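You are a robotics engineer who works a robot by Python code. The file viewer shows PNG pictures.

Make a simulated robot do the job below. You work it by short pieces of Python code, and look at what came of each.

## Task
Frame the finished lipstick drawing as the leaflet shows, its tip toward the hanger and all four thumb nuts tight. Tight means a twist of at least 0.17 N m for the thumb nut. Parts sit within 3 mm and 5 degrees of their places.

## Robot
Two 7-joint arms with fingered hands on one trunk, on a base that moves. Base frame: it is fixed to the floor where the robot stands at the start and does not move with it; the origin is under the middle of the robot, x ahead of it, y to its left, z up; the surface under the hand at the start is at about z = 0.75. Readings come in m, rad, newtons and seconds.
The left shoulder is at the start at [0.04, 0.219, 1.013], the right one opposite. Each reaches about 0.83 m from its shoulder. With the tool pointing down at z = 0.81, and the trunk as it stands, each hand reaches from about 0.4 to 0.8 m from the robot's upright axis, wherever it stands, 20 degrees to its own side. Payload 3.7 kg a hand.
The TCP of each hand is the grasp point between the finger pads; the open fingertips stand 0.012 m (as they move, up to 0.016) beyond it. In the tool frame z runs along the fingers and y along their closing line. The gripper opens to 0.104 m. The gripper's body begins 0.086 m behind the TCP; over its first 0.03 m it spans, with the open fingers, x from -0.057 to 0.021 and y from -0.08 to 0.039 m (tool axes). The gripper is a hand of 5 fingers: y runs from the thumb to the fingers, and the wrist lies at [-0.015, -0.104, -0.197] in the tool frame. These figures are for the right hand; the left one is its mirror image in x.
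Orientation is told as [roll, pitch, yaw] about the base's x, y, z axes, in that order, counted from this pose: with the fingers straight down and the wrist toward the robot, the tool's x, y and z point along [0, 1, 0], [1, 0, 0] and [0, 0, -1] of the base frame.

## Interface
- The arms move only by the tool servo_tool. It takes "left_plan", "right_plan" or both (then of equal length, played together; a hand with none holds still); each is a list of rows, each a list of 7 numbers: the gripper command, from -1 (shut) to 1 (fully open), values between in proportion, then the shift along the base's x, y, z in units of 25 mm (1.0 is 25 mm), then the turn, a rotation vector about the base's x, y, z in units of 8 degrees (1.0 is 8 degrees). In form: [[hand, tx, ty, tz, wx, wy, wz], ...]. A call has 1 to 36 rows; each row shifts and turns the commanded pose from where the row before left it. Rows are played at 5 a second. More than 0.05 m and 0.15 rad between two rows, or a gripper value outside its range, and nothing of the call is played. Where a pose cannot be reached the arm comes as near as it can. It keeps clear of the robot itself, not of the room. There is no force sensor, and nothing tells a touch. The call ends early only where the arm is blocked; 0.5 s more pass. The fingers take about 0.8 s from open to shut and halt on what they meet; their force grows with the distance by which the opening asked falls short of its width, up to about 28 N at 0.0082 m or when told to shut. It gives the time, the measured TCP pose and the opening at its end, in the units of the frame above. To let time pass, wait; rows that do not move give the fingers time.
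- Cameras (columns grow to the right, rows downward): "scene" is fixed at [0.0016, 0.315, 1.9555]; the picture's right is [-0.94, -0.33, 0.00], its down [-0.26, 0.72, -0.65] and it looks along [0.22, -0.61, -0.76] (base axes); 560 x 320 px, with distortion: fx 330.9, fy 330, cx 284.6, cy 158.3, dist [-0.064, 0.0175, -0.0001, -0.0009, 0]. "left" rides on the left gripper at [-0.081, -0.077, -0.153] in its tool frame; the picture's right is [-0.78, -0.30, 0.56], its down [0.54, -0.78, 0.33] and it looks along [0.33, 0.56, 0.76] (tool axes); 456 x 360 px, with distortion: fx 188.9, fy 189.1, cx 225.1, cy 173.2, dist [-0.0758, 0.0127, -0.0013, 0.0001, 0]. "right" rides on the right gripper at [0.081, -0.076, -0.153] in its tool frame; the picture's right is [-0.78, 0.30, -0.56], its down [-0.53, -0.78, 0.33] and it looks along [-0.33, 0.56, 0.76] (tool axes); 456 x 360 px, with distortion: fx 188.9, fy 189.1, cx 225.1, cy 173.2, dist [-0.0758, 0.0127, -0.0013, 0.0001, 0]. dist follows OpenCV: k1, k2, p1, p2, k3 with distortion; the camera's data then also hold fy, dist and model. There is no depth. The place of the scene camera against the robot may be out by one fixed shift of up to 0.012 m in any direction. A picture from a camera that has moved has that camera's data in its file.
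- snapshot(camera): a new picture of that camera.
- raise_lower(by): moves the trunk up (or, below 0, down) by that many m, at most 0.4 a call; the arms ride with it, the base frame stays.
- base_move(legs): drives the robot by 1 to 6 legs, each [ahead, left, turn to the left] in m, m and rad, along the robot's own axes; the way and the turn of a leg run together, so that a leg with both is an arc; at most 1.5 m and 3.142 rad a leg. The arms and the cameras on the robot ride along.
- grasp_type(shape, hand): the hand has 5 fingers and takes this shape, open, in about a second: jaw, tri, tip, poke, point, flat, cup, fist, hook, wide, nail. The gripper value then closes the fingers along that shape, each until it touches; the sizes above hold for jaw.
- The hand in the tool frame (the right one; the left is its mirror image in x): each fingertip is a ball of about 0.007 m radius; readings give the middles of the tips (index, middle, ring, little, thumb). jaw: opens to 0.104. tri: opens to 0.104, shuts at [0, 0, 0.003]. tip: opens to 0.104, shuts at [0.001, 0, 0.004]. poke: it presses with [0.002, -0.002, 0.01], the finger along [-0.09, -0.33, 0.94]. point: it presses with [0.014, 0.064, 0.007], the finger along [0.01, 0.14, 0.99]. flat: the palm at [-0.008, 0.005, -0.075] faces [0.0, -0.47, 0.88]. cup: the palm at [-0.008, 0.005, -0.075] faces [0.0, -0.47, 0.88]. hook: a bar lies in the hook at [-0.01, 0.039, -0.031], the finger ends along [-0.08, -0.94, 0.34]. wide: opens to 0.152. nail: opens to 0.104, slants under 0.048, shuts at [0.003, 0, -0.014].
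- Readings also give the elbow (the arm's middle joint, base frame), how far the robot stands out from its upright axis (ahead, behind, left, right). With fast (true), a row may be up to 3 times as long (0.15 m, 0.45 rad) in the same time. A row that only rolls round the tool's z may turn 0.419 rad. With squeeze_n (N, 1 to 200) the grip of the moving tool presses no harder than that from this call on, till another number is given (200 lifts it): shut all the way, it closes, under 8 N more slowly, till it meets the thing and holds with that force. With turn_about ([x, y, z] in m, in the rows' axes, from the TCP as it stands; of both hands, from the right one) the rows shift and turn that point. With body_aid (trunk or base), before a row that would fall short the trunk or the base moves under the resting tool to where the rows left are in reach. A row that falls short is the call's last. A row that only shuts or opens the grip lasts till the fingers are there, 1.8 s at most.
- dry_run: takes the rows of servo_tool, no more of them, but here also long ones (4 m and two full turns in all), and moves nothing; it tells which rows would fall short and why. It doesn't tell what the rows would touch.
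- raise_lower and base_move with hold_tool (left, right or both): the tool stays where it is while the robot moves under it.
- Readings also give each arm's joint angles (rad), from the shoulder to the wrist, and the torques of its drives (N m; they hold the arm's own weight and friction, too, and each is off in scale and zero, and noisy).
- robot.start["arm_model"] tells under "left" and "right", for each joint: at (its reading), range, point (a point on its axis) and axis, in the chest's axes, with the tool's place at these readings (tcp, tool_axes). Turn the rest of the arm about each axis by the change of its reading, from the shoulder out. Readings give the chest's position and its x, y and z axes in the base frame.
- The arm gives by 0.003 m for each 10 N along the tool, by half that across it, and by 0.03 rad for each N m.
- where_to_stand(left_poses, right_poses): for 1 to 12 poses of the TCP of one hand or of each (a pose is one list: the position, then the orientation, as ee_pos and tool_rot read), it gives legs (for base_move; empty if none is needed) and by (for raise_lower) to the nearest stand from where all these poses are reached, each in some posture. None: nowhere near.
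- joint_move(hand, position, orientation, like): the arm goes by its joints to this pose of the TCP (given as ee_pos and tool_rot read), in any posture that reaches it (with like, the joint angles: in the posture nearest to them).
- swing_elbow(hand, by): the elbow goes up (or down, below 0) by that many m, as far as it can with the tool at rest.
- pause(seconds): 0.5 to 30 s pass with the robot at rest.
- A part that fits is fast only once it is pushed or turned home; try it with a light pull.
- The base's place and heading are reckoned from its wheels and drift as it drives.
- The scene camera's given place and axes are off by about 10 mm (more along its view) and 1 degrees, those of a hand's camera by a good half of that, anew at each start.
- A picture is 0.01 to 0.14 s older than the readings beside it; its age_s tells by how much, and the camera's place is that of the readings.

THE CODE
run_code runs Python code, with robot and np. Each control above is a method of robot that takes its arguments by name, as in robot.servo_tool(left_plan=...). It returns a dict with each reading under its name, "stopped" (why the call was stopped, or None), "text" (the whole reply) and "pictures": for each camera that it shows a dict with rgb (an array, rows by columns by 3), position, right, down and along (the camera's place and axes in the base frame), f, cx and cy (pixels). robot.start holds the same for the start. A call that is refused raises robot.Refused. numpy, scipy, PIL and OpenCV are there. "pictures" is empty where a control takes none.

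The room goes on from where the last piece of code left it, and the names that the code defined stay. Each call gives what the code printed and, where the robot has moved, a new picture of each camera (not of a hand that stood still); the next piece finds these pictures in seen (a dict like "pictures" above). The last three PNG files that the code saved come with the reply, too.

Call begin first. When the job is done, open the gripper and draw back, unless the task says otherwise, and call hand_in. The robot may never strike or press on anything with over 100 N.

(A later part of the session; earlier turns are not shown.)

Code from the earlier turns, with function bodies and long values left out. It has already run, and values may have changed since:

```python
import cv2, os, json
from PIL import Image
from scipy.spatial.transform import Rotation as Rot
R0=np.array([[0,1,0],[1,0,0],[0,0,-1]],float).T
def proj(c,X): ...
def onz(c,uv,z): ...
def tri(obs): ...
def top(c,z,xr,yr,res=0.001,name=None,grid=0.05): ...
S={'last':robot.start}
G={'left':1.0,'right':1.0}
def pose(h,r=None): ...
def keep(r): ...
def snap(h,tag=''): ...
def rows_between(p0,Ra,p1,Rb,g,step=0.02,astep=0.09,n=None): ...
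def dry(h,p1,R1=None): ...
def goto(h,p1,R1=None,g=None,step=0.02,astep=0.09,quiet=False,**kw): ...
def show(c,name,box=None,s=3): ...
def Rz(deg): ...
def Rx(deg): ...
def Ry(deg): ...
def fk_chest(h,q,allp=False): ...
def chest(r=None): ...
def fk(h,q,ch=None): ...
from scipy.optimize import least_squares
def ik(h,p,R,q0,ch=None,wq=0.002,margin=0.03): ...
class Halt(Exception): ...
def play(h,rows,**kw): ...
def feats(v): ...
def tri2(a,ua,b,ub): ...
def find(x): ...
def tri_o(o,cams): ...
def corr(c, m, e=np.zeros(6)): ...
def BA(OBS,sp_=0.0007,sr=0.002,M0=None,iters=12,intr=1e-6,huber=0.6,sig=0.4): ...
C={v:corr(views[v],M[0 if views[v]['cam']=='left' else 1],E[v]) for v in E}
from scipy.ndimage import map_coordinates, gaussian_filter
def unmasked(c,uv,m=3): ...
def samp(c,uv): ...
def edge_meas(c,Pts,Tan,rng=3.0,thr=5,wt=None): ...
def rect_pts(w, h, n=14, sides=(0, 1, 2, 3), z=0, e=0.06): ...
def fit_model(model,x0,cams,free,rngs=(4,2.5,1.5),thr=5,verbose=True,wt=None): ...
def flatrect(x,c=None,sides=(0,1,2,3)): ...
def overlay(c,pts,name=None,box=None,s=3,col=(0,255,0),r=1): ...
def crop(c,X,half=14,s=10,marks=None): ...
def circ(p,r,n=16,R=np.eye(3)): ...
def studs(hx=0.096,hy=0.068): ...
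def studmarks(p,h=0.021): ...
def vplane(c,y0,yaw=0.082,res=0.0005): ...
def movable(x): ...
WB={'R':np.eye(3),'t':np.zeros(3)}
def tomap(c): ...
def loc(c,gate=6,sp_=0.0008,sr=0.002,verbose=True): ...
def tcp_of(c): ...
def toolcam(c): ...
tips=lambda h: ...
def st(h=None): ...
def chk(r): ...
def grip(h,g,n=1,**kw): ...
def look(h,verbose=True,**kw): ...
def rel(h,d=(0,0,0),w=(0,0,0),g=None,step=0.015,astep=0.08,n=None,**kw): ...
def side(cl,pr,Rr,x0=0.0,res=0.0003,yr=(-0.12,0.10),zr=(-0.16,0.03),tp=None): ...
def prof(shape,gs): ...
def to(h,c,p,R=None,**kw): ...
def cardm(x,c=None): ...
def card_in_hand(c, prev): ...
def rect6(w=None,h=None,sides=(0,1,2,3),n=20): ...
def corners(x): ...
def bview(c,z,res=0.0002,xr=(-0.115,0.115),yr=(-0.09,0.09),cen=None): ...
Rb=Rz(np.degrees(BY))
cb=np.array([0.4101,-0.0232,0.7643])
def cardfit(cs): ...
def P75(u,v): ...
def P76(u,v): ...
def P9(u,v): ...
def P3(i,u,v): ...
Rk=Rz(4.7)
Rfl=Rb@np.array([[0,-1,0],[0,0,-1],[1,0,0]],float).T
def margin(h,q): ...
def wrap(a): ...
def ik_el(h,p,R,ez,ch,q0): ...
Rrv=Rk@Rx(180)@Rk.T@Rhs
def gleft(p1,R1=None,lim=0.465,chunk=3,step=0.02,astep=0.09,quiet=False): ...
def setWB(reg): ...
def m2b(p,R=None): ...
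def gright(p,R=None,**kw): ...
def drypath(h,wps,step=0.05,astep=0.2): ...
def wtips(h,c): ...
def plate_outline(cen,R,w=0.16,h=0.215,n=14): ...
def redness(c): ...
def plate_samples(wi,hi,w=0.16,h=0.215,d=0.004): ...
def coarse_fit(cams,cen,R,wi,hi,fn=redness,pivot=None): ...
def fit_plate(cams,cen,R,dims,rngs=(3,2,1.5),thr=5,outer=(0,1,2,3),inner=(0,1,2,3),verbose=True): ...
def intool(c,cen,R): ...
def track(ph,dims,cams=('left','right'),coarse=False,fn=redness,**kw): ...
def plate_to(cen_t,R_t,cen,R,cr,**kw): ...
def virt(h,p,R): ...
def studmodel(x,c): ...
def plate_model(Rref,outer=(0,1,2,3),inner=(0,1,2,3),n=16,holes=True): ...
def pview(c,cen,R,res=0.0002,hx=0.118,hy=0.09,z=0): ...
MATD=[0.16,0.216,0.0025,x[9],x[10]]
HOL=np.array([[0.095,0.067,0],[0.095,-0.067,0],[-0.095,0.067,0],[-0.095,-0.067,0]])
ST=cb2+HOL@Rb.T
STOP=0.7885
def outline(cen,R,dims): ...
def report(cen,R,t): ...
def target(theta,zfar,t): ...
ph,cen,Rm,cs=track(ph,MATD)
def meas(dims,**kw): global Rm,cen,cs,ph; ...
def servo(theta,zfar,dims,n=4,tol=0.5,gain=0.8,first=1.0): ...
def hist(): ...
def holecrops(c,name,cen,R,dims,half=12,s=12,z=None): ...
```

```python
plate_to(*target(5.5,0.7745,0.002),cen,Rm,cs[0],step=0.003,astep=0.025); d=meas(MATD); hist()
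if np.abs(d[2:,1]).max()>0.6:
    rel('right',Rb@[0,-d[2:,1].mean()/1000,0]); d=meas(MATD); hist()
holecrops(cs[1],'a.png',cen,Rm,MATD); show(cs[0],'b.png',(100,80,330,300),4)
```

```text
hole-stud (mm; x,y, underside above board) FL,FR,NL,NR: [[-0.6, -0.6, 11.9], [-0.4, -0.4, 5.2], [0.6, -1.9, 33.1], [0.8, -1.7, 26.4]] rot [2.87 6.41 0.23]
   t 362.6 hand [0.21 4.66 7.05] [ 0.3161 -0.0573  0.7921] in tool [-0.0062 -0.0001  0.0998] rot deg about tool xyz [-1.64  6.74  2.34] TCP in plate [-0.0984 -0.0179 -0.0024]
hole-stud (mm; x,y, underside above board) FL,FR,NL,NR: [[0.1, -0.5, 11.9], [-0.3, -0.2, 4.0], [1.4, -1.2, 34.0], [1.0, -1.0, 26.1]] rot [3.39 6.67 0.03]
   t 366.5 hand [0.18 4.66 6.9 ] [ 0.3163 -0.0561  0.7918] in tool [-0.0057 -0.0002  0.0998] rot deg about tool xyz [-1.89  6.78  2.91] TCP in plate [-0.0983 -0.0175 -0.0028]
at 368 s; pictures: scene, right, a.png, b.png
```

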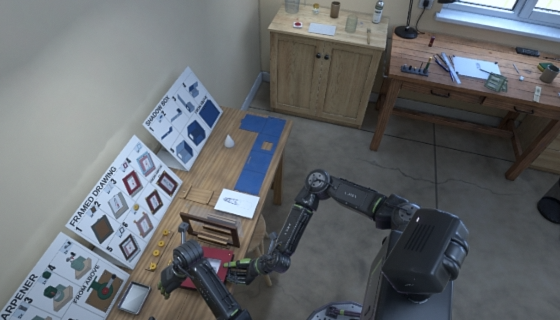

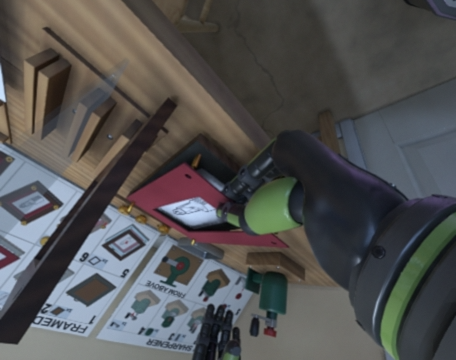

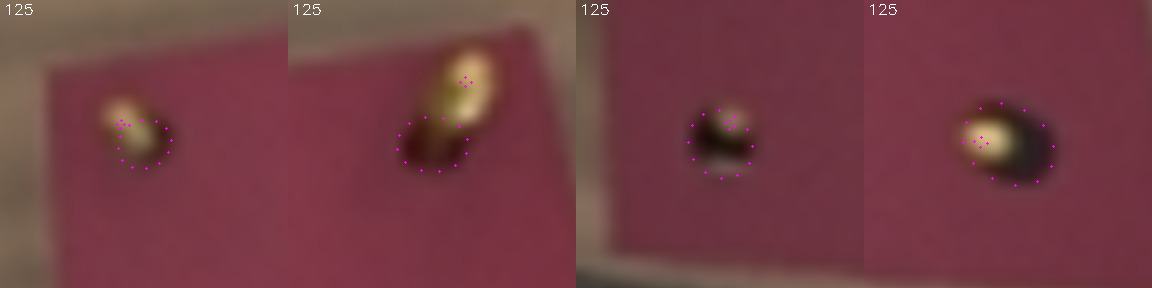

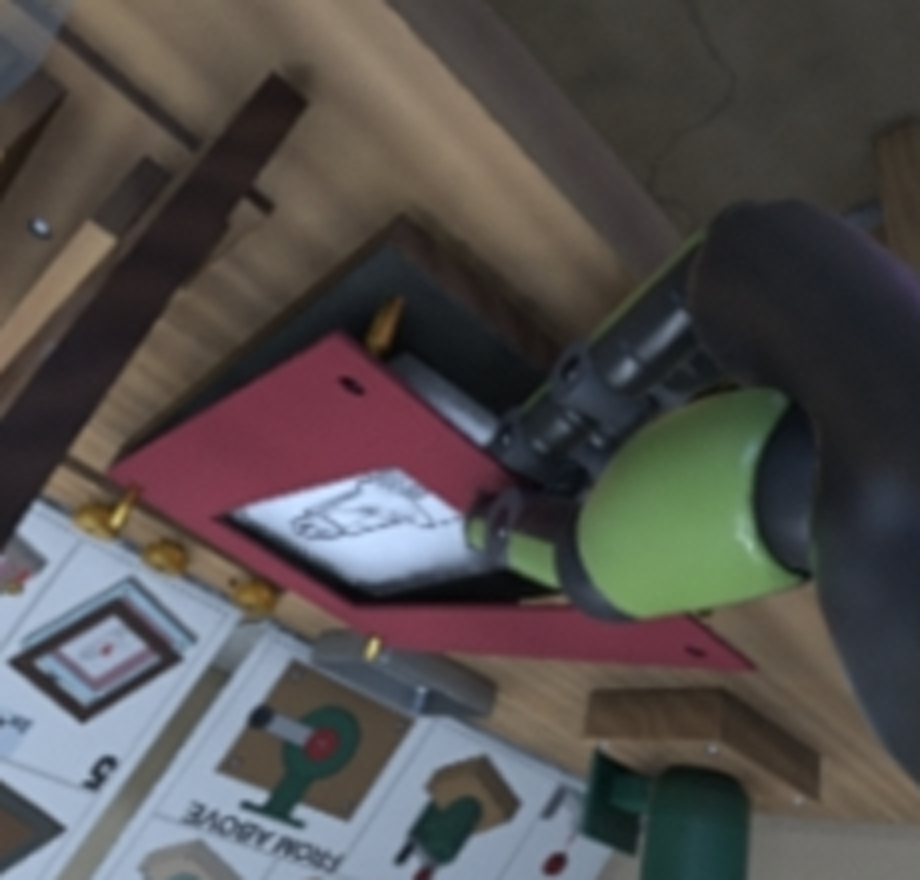

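```python
rel('right',Rb@[-0.0006,0.0009,-0.0065],Rb@[-1.5,-0.8,0],n=4); d=meas(MATD); hist()
print('tips',(wtips('right',cs[0])-cb)@Rb)
holecrops(cs[1],'a.png',cen,Rm,MATD); show(cs[0],'b.png',(100,80,330,300),4)
```

```text
hole-stud (mm; x,y, underside above board) FL,FR,NL,NR: [[0.7, -0.7, 16.6], [-0.2, -0.1, 3.8], [1.6, -1.3, 35.5], [0.8, -0.7, 22.7]] rot [ 5.52  5.71 -0.09]
   t 371.2 hand [-0.9   3.74  7.03] [ 0.315  -0.0551  0.7899] in tool [-0.0042 -0.0018  0.1007] rot deg about tool xyz [-1.53  6.91  6.19] TCP in plate [-0.0994 -0.0166 -0.0033]
tips [[-0.0933 -0.0229  0.0217]
 [-0.0979 -0.0061  0.0241]
 [-0.1014  0.0096  0.0247]
 [-0.1164  0.0233  0.0253]
 [-0.0946 -0.0182  0.0345]]
at 373 s; pictures: scene, right, a.png, b.png
```

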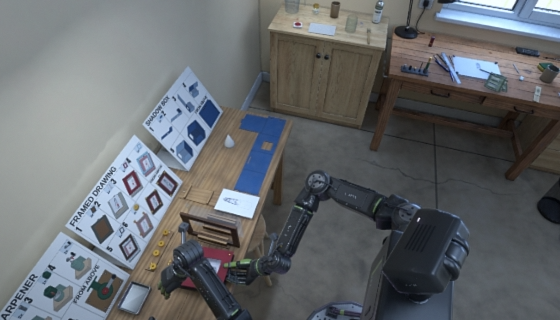

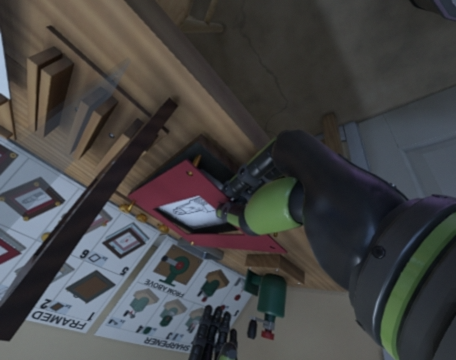

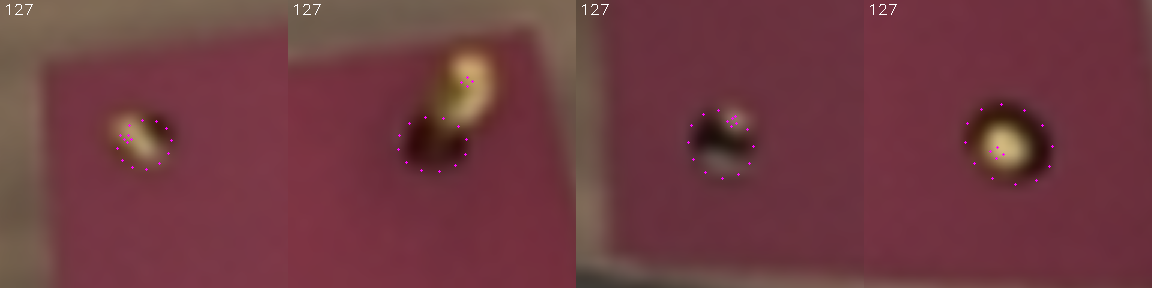

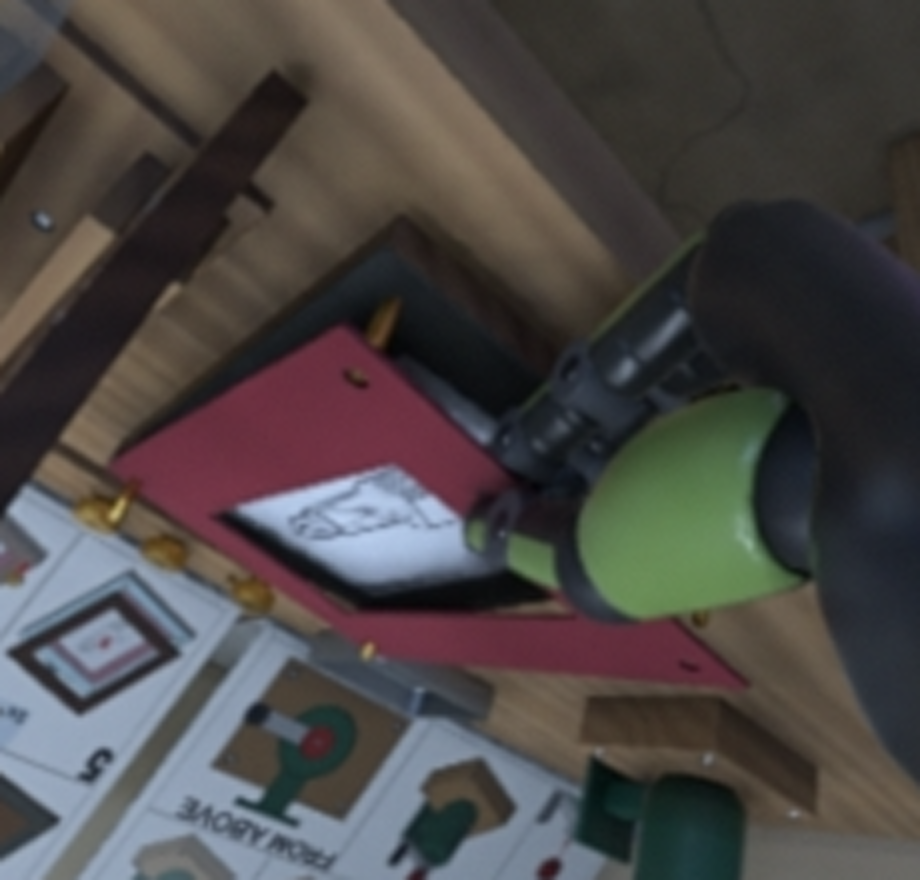

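```python
def row(g,d=(0,0,0),w=(0,0,0)): return [g]+list(WB['R'].T@np.array(d,float)/0.025)+list(WB['R'].T@np.array(w,float)/8)
r=play('right',[row(-0.92,[0,0,0.004]),row(-0.85,[0,0,0.004]),row(-0.82,[0,0,0.002])]); G['right']=-0.82; print(r['right_opening'],r['right_fingertips'])
d=meas(MATD,rngs=(6,3,1.5)); hist()
a=holecrops(cs[1],None,cen,Rm,MATD)
rel('right',Rb@[-0.035,0,0],step=0.004)
cl=look('left'); cr=look('right')
cen,Rm=coarse_fit([cl],cb+[0,0,0.006],Rb,MATD[3],MATD[4]); cen,Rm=fit_plate([cl,cl,cr],cen,Rm,MATD); report(cen,Rm,0.002)
Image.fromarray(np.vstack([a,holecrops(cl,None,cen,Rm,MATD)])).save('a.png'); show(cr,'b.png',(100,80,330,300),4)
```

```text
0.011 [[0.0065, 0.012, 0.0054], [-0.0099, 0.007, 0.0003], [-0.027, 0.0114, -0.0003], [-0.043, 0.0109, -0.0112], [-0.0004, -0.0162, 0.0037]]
hole-stud (mm; x,y, underside above board) FL,FR,NL,NR: [[1.6, -0.1, 1.7], [1.4, -0.1, 2.4], [3.6, 0.3, 29.5], [3.5, 0.3, 30.2]] rot [-0.3   8.41 -0.08]
   t 375.8 hand [-1.11  3.68  7.05] [ 0.3148 -0.0544  0.7966] in tool [-0.0043  0.0084  0.1034] rot deg about tool xyz [-4.61  7.08  0.77] TCP in plate [-0.1024 -0.0169  0.0003]
loc 130 inl 83 / 103 med 0.37 e [-0.2 -1.4  0.8 -0.6 -0.7 -3.1]
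 tcp(map) [0.3908 0.0669 0.8992] rpy [-1.   14.47 34.49]  read [0.3902 0.0665 0.8995]
loc 131 inl 105 / 121 med 0.41 e [ 0.8  0.1  0.3 -3.4  0.9 -2. ]
 tcp(map) [ 0.281  -0.0606  0.7935] rpy [   5.97   86.09 -158.33]  read [ 0.2819 -0.058   0.7939]
fit [ 0.4108 -0.0234  0.766  -0.0002  0.0017  0.0011  0.16    0.216   0.002   0.0776  0.1486] n 496 med px 0.13
hole-stud (mm; x,y, underside above board) FL,FR,NL,NR: [[0.8, -0.2, 0.2], [1.1, -0.2, 0.8], [0.8, -0.6, 0.6], [1.1, -0.6, 1.1]] rot [-0.24  0.11  0.12]
at 382 s; pictures: scene, right, a.png, b.png
```

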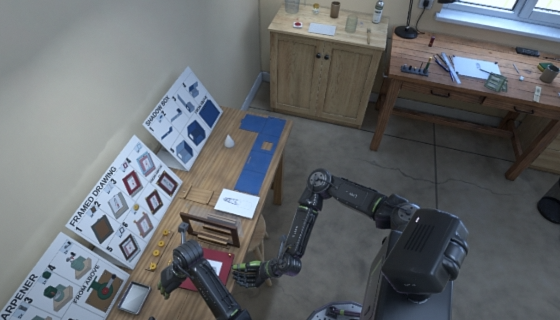

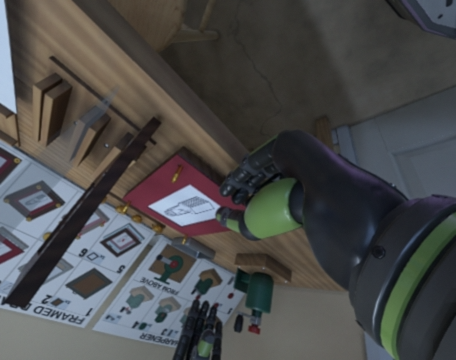

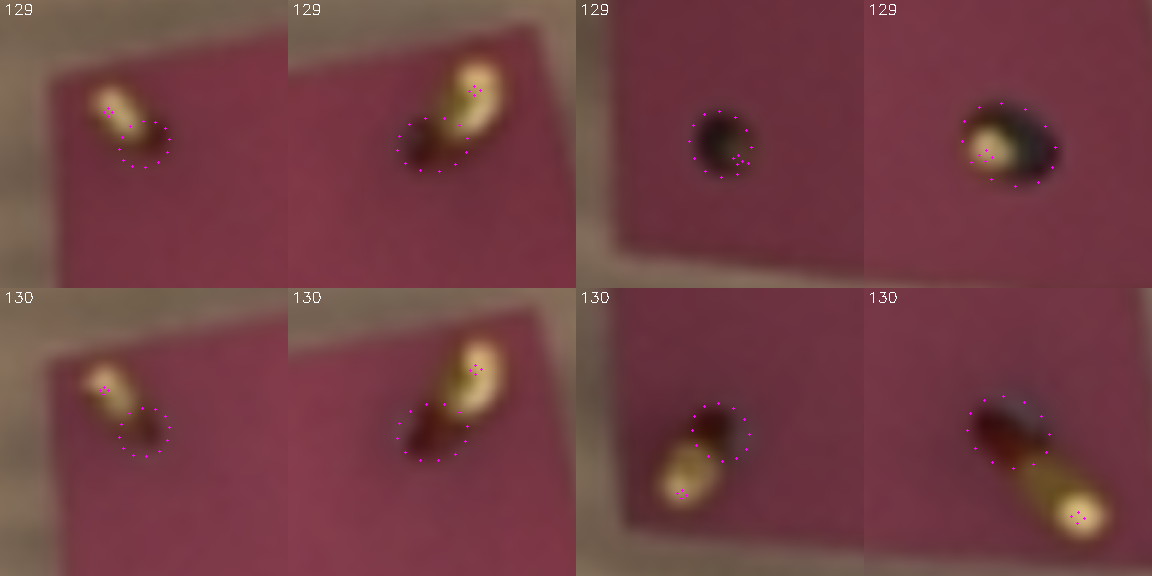

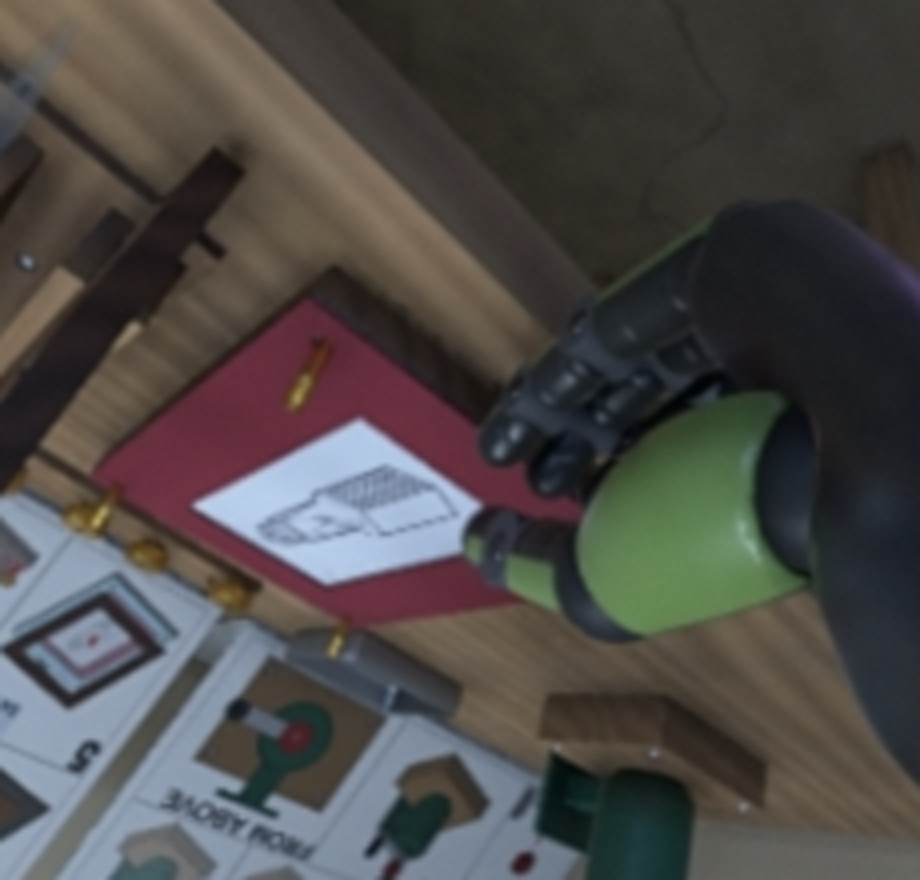

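```python
rel('right',[-0.05,0,0.03]); 
grip('right',-0.66,1)
drypath('right',[(Rk@[0.22,-0.227,0.85],Rrv),(Rk@[0.262,-0.227,0.819],Rrv)])
gright(Rk@[0.22,-0.227,0.85],Rrv); st('right'); cr0=look('right')
gleft([0.38,0.07,0.96],Rz(0)@Ry(-5)@R0,quiet=True); gleft([0.33,-0.0,0.98],Rz(-35)@Ry(-20)@R0)
gright(Rk@[0.262,-0.227,0.819],Rrv); cr=look('right'); cl=look('left'); print(Rk.T@cr['p'])
PAND=[0.16,0.216,0.002,0,0]
pc=Rk@[0.405,-0.227,0.8343]; pR=Rk@Rx(90+3.3)
overlay(cl,outline(pc,pR,PAND),'a.png',(260,40,456,240),6); overlay(cr0,outline(pc,pR,PAND),'b.png',(60,100,310,320),5); overlay(cr,outline(pc,pR,PAND),'c.png',(60,100,310,320),5);
```

```text
[8, 10] every row is in reach
right fingertips at the last pose, as now bent (base frame): [[0.285, -0.191, 0.814], [0.284, -0.191, 0.831], [0.28, -0.191, 0.847], [0.267, -0.19, 0.863], [0.285, -0.224, 0.82]]
right at [ 0.2384 -0.2103  0.8518] err mm [ 0.7 -0.2  1.6] deg [-0.25  0.2  -0.01] open 0.0145 q [-0.033, 0.817, -0.422, 1.981, -0.705, 0.152, -0.162]
right [0.2384, -0.2103, 0.8518] [-89.8   0.2  94.4] open 0.0145 elbow [-0.2033, -0.4747, 0.8939] q [-0.033, 0.817, -0.422, 1.981, -0.705, 0.152, -0.162]
out [0.71, 0.371, 0.281, 0.525] base [-0.2475, -0.0305, -0.007] chest [-0.2489, -0.0305, 1.1173] t 391.3
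loc 132 inl 47 / 57 med 0.39 e [ 0.1 -0.4 -0.  -1.7  0.3 -2.4]
 tcp(map) [ 0.2364 -0.2088  0.8516] rpy [-89.9    0.28  94.59]  read [ 0.2386 -0.2085  0.8516]
left [0.3304, -0.0031, 0.9813] [ -0.3 -20.3 -35.4] open 0.0972 elbow [0.0459, 0.2896, 0.9601] q [0.967, 0.367, -0.667, 1.756, 0.728, -1.26, 0.265]
out [0.655, 0.371, 0.394, 0.524] base [-0.2475, -0.0305, -0.007] chest [-0.2503, -0.0306, 1.1185] t 400.0
right at [ 0.282  -0.2069  0.8195] err mm [ 2.4 -0.1  0.3] deg [-0.03 -0.3   0.05] open 0.0145 q [0.079, 0.672, -0.44, 1.744, -0.721, 0.286, -0.225]
loc 133 inl 20 / 24 med 0.40 e [-0.3 -0.4  0.5 -0.1 -2.4 -1.6]
 tcp(map) [ 0.2797 -0.2064  0.8177] rpy [-90.39   0.01  94.66]  read [ 0.2822 -0.2048  0.8193]
loc 134 inl 131 / 141 med 0.26 e [ 0.1 -0.6 -0.1 -0.8  0.2  0.1]
 tcp(map) [0.3306 0.0002 0.9796] rpy [ -0.26 -20.09 -34.89]  read [ 0.33   -0.0005  0.9807]
[ 0.2618 -0.2287  0.8177]
at 403 s; pictures: scene, right, left, a.png, b.png, c.png
```

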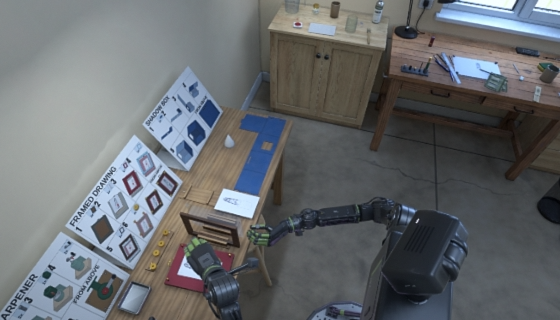

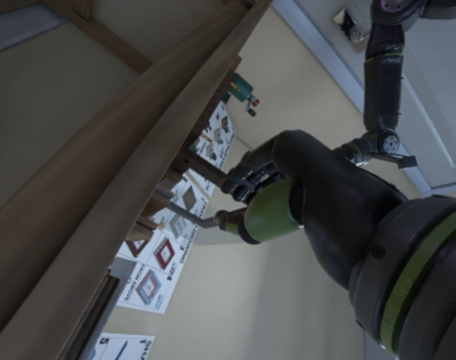

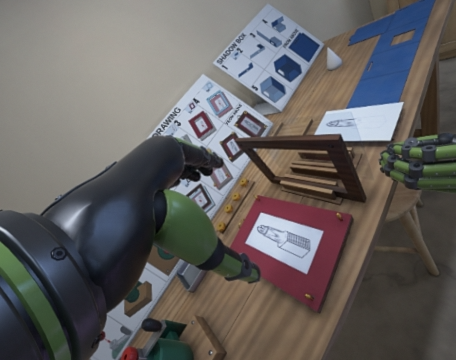

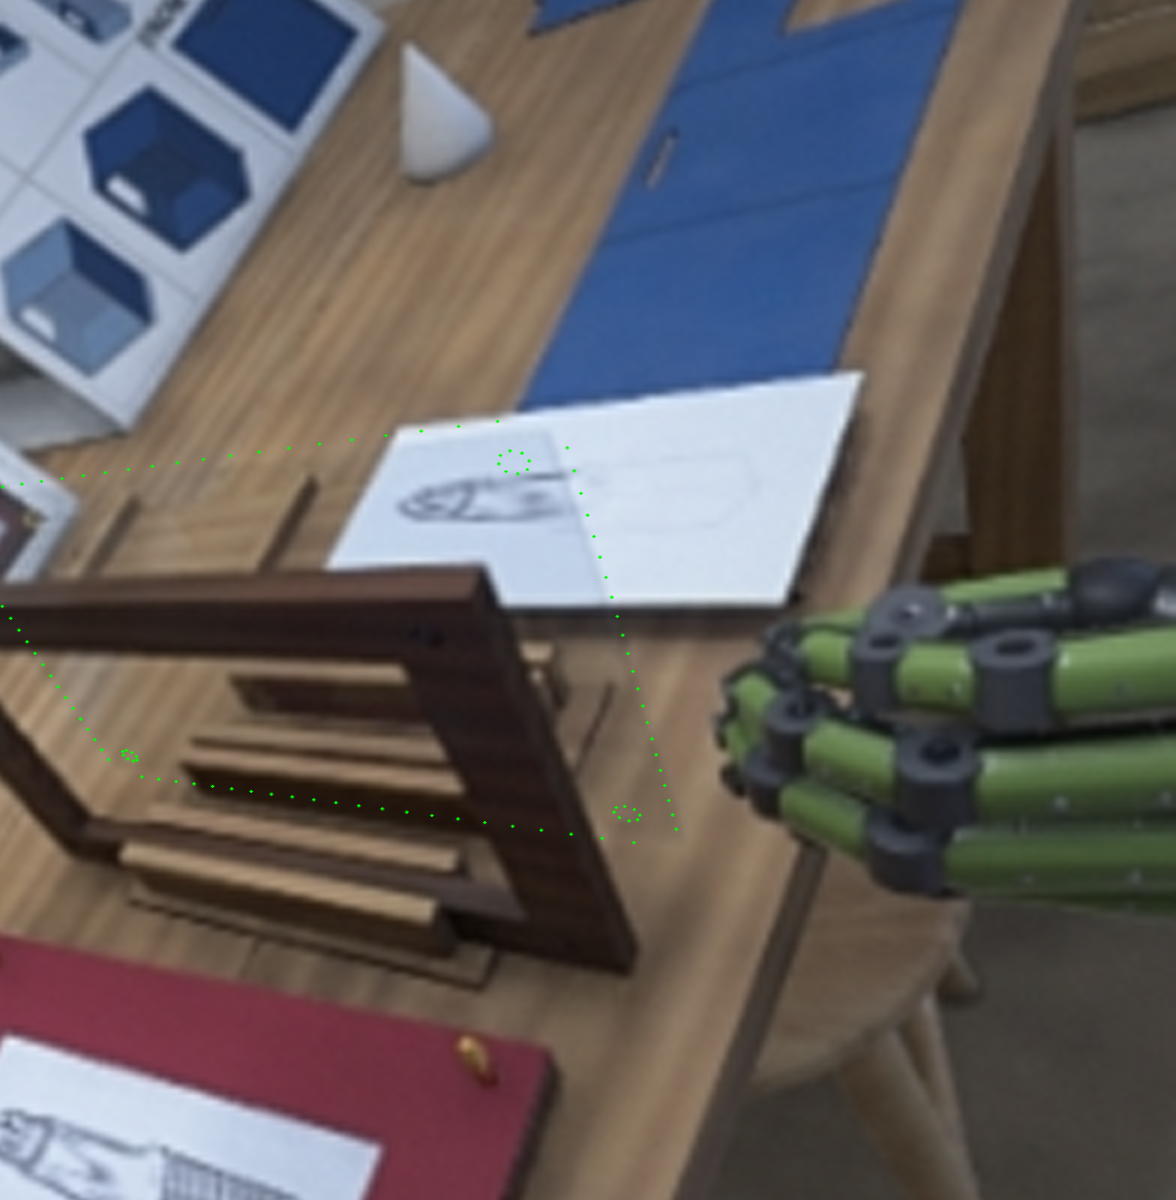

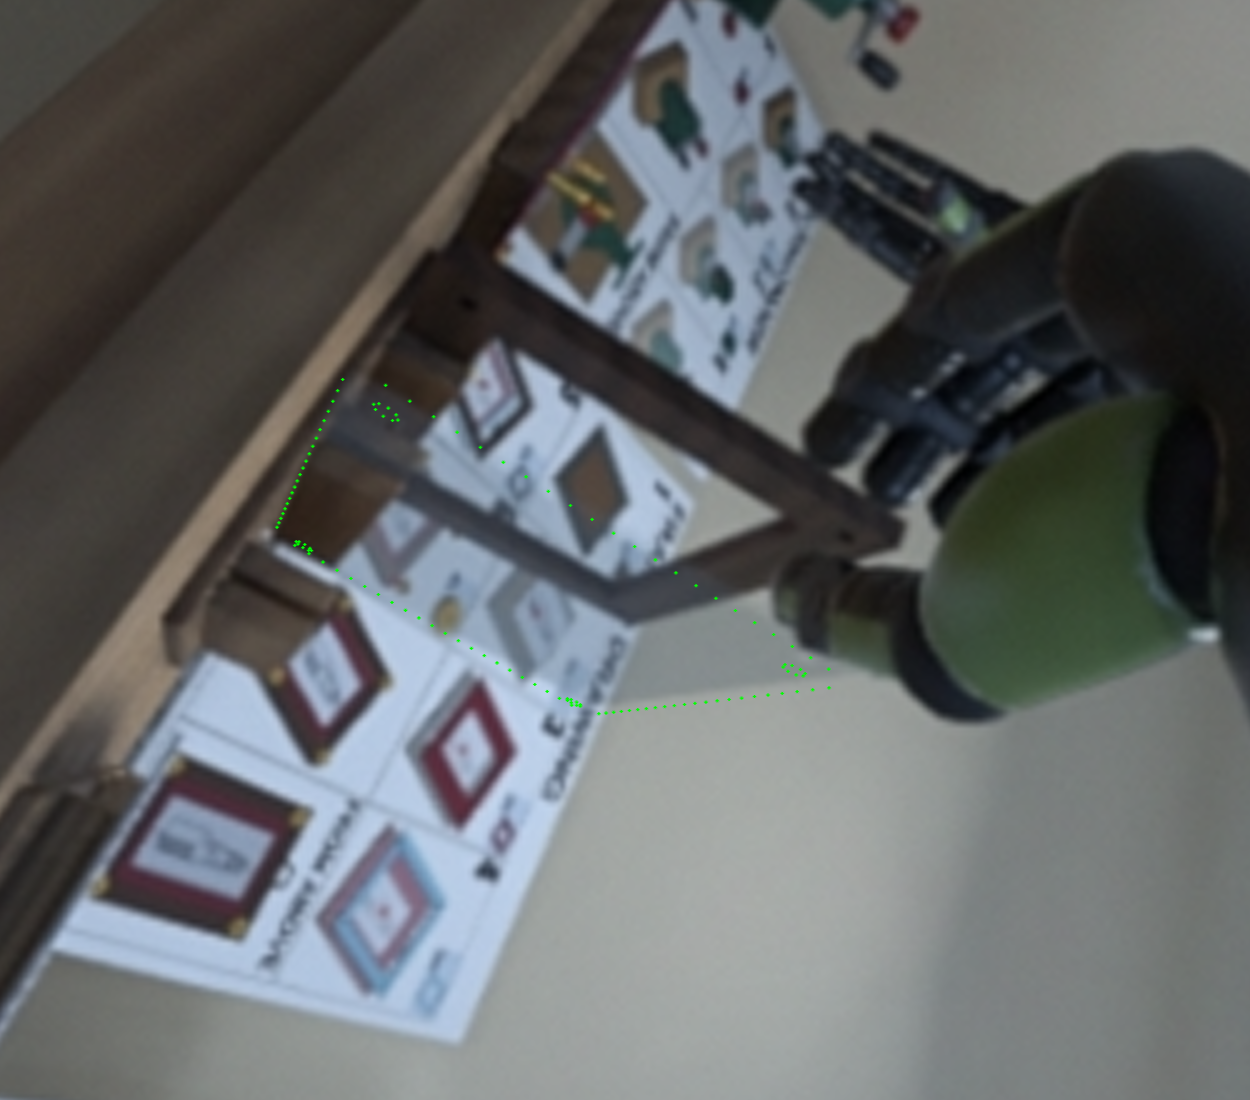

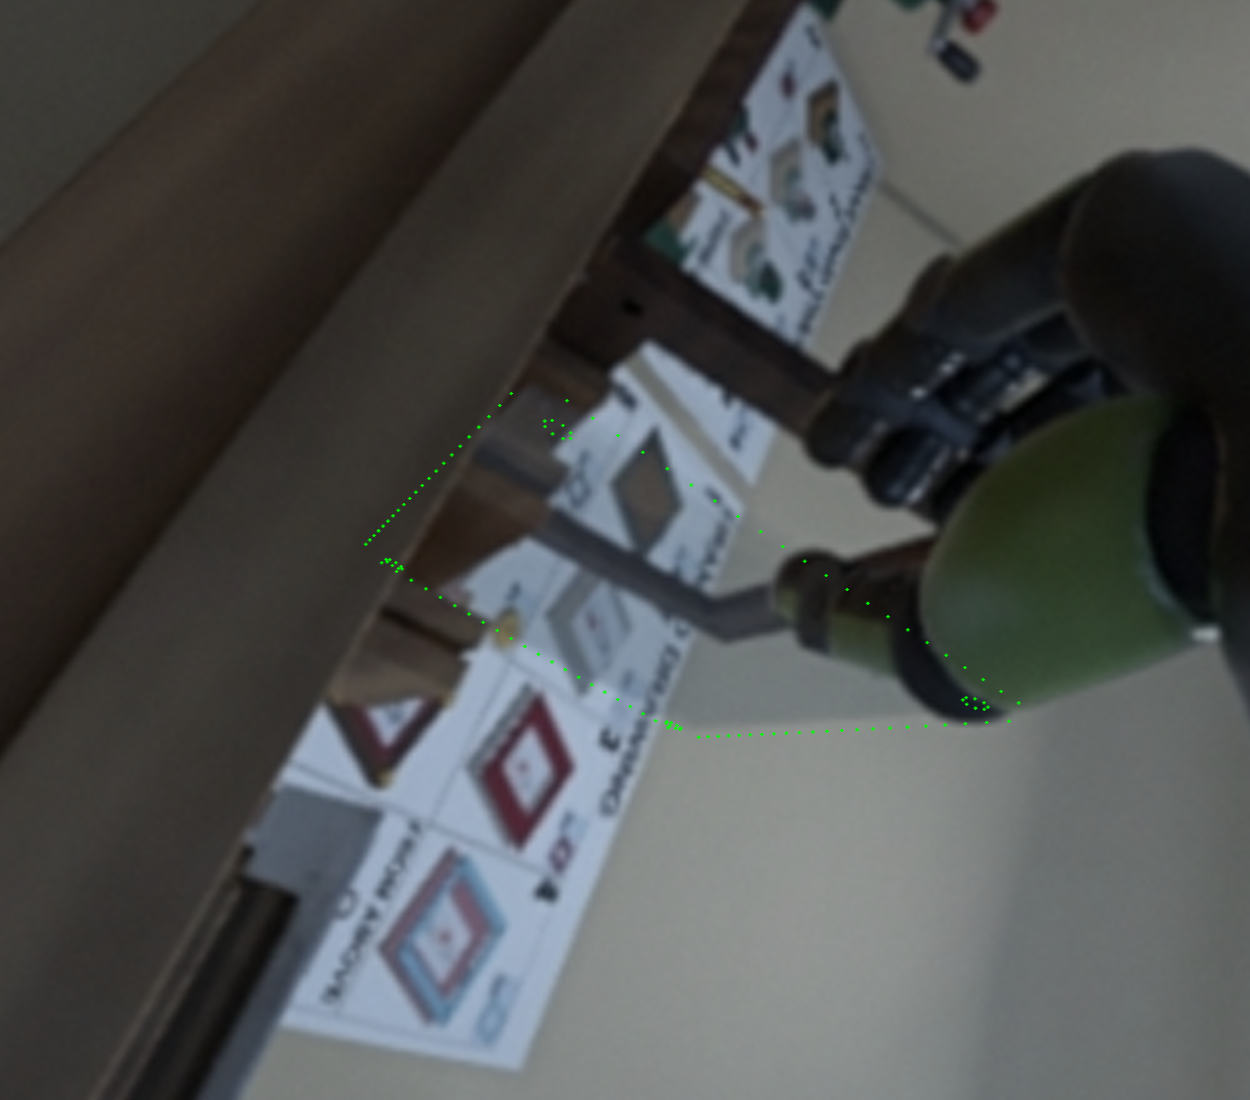

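```python
pm=plate_model(Rk@Rx(90),outer=(0,1,2),inner=(),n=24)
x=fit_model(pm,[*(Rk@[0.405,-0.2255,0.8343]),*(Rk@[0.02,0,0]),*PAND],[C[v] for v in (75,76,134,132,133,9,7,19,21)],[0,1,3,4,5],rngs=(3,2,1.5),thr=3)
pc=x[:3]; pR=Rot.from_rotvec(x[3:6]).as_matrix()@Rk@Rx(90); print(Rk.T@pc,np.degrees(Rk.T@x[3:6]))
a=overlay(C[76],outline(pc,pR,PAND),None,(260,100,456,240),4); b=overlay(cr0,outline(pc,pR,PAND),None,(100,140,296,280),4)
c_=overlay(cl,outline(pc,pR,PAND),None,(240,80,436,220),4); d_=overlay(C[75],outline(pc,pR,PAND),None,(260,25,456,165),4)
Image.fromarray(np.vstack([np.hstack([a,b]),np.hstack([c_,d_])])).save('a.png')
```

```text
fit [ 0.422  -0.1916  0.8343  0.0156  0.005   0.0036  0.16    0.216   0.002   0.      0.    ] n 471 med px 0.36
[ 0.4049 -0.2255  0.8343] [0.9152 0.2095 0.2053]
at 403 s; pictures: a.png
```

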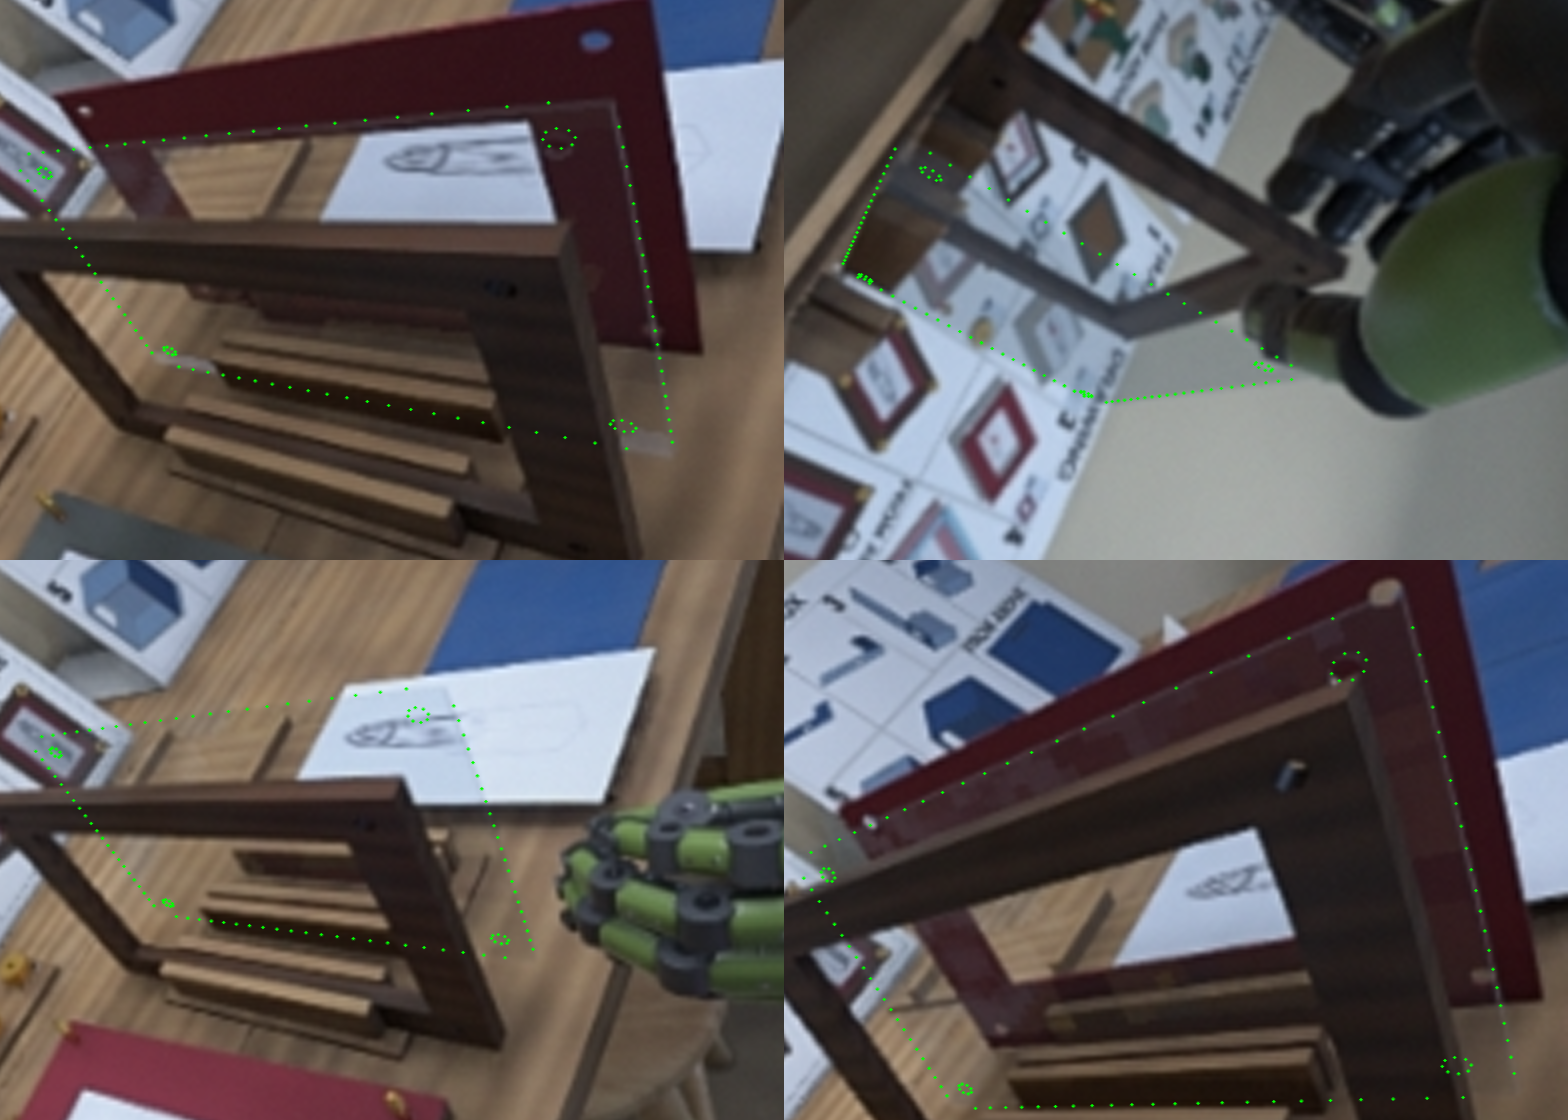

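```python
Rg=Rk@Rx(0.9-3.5)@Rk.T@Rrv
to('right',cr,Rk@[0.275,-0.2252,0.819],Rg,step=0.01); cr=look('right'); print('rack',Rk.T@cr['p'])
to('right',cr,Rk@[0.3085,-0.2252,0.819],Rg,step=0.01); cr=look('right'); print('rack',Rk.T@cr['p'])
r=grip('right',-1,1,squeeze_n=22); r=grip('right',-1,3); print(r['right_opening'],r['right_fingertips'])
cr1=look('right',False); cl1=look('left',False)
rel('right',[0,0,0.02],step=0.008); cr2=look('right'); cl2=look('left'); print(S['last']['right_opening'],tips('right'))
def enh(c,box,s=4,k=2.0):
    im=c['rgb'][box[1]:box[3],box[0]:box[2]].astype(float); lo=gaussian_filter(im,(6,6,0)); im=np.clip(110+(lo-110)*0.6+(im-lo)*k,0,255).astype(np.uint8)
    return cv2.resize(im,None,fx=s,fy=s,interpolation=cv2.INTER_CUBIC)
def enh_ov(c,pts,box,s=4,k=2.0):
    im=enh(c,box,s,k)
    for u in proj(c,pts): cv2.circle(im,tuple(np.round(((u-box[:2]+0.5)*s-0.5)*16).astype(int).tolist()),16,(0,255,0),-1,cv2.LINE_AA,4)
    return im
a=enh_ov(cl1,outline(pc,pR,PAND),(240,60,436,220)); b=enh_ov(cr1,outline(pc,pR,PAND),(110,130,306,290))
c_=enh_ov(cl2,outline(pc+[0,0,0.02],pR,PAND),(240,60,436,220)); d_=enh_ov(cr2,outline(pc+[0,0,0.02],pR,PAND),(110,130,306,290))
Image.fromarray(np.vstack([np.hstack([a,b]),np.hstack([c_,d_])])).save('a.png')
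```

```text
loc 135 inl 23 / 27 med 0.40 e [ 0.  -0.5  0.3  0.7 -1.2 -2.3]
 tcp(map) [ 0.2933 -0.2018  0.8188] rpy [-89.9    2.43  94.63]  read [ 0.295  -0.2022  0.8191]
rack [ 0.2758 -0.2251  0.8188]
loc 136 inl 17 / 22 med 0.45 e [ 0.1 -0.3  0.1 -0.4 -0.2 -1.5]
 tcp(map) [ 0.3237 -0.1998  0.8199] rpy [-89.85   2.47  94.74]  read [ 0.3245 -0.1997  0.8213]
rack [ 0.3062 -0.2257  0.8199]
0.0 [[0.0069, 0.0063, 0.0048], [-0.0104, 0.0044, 0.0037], [-0.0267, 0.004, 0.0005], [-0.0435, 0.0024, -0.0132], [0.0017, -0.0062, 0.0029]]
loc 139 inl 43 / 51 med 0.47 e [ 0.2 -0.1  0.1 -0.1  0.2 -0.9]
 tcp(map) [ 0.3251 -0.2008  0.8387] rpy [-89.65   2.65  94.73]  read [ 0.3266 -0.1986  0.838 ]
loc 140 inl 136 / 148 med 0.23 e [-0.1  0.1 -0.3 -1.1  1.   0.4]
 tcp(map) [ 0.3304 -0.0009  0.9799] rpy [ -0.28 -20.03 -34.83]  read [ 0.3298 -0.0011  0.9806]
0.0 [[ 0.0067  0.0062  0.0031]
 [-0.0101  0.0056  0.0043]
 [-0.0276  0.005  -0.0007]
 [-0.0421  0.0021 -0.0136]
 [ 0.0017 -0.0062  0.0029]]
at 417 s; pictures: scene, right, a.png
```

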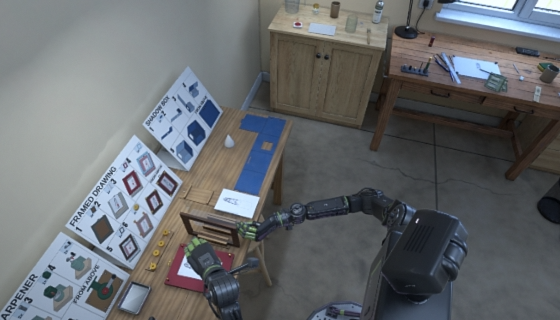

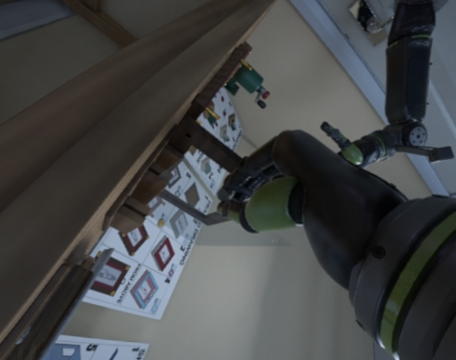

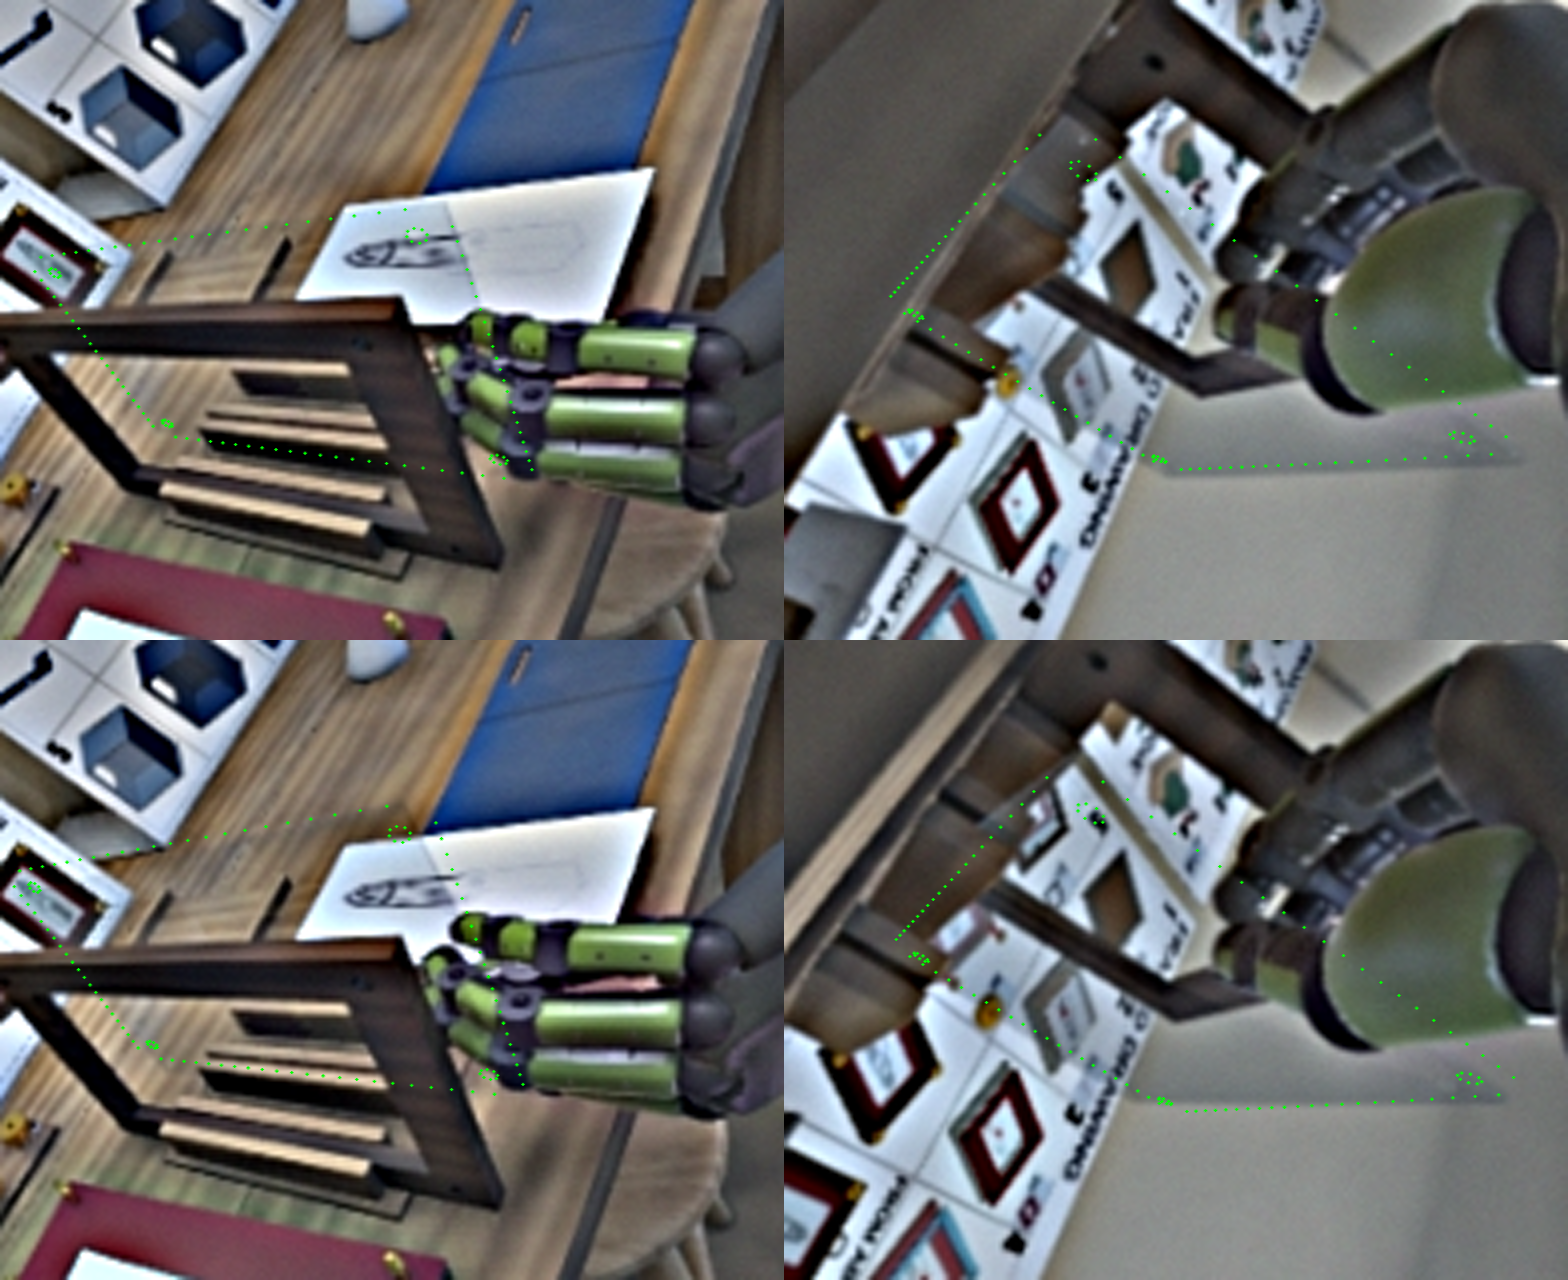

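```python
def PX(c,box,s,u,v): return (c,np.array([box[0]+(u+.5)/s-.5,box[1]+(v+.5)/s-.5]))
def fit_pts(obs,cen,R):
    # obs: list of ((cam,uv), local point)
    def f(x):
        Rr=Rot.from_rotvec(x[3:]).as_matrix()@R
        return np.concatenate([proj(c,cen+x[:3]+Rr@np.array(L))[0]-uv for (c,uv),L in obs]+[x[:3]/0.01,x[3:]/0.2])
    s=least_squares(f,np.zeros(6)); print('pts resid',np.round(s.fun[:-6],1)); return cen+s.x[:3],Rot.from_rotvec(s.x[3:]).as_matrix()@R
piv=cr2['p']; best=None
for ang in (3,5,7,9):
    dR=Rk@Ry(ang)@Rk.T; c0=piv+dR@(pc+[0,0,0.019]-piv); R_=dR@pR
    c1,R1=fit_plate([cl2,cr2],c0,R_,PAND,thr=3,rngs=(2.5,1.5,1.5),outer=(0,1,2))
    print(ang,Rk.T@c1,np.degrees(Rot.from_matrix(Rk.T@R1@Rx(-90)).as_rotvec()),'far-bottom',Rk.T@(c1+R1@[0.07,-0.08,0]))
    if ang==7: keep7=(c1,R1)
c_=enh_ov(cl2,outline(*keep7,PAND),(240,60,436,220)); d_=enh_ov(cr2,outline(*keep7,PAND),(110,130,306,290))
Image.fromarray(np.vstack([np.hstack([c_,d_]),np.hstack([enh(cl2,(240,60,436,220)),enh(cr2,(110,130,306,290))])])).save('a.png')
print(S['last']['right_joint torques'])
```

```text
fit [ 0.424  -0.1929  0.8523 -0.0075  0.0091 -0.012   0.16    0.216   0.002   0.      0.    ] n 79 med px 0.38
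3 [ 0.4067 -0.227   0.8523] [ 0.5577  3.7599 -0.5192] far-bottom [ 0.4713 -0.2268  0.7679]
fit [ 0.424  -0.193   0.8489 -0.0074 -0.032  -0.0129  0.16    0.216   0.002   0.      0.    ] n 83 med px 0.47
5 [ 0.4068 -0.2271  0.8489] [ 0.3808  3.4143 -0.5876] far-bottom [ 0.4719 -0.2272  0.7649]
fit [ 0.4232 -0.1931  0.8421  0.0049 -0.0491 -0.0104  0.16    0.216   0.002   0.      0.    ] n 82 med px 0.37
7 [ 0.4059 -0.2272  0.8421] [ 1.0064  4.3805 -0.4191] far-bottom [ 0.4696 -0.2262  0.757 ]
fit [ 0.4262 -0.1918  0.8423 -0.031  -0.0296 -0.0132  0.16    0.216   0.002   0.      0.    ] n 70 med px 0.49
9 [ 0.409  -0.226   0.8423] [-0.9145  7.6584 -0.7601] far-bottom [ 0.4677 -0.2282  0.7537]
[10.38, 4.36, 5.12, 8.15, 0.57, 0.36, 0.01]
at 417 s; pictures: a.png
```

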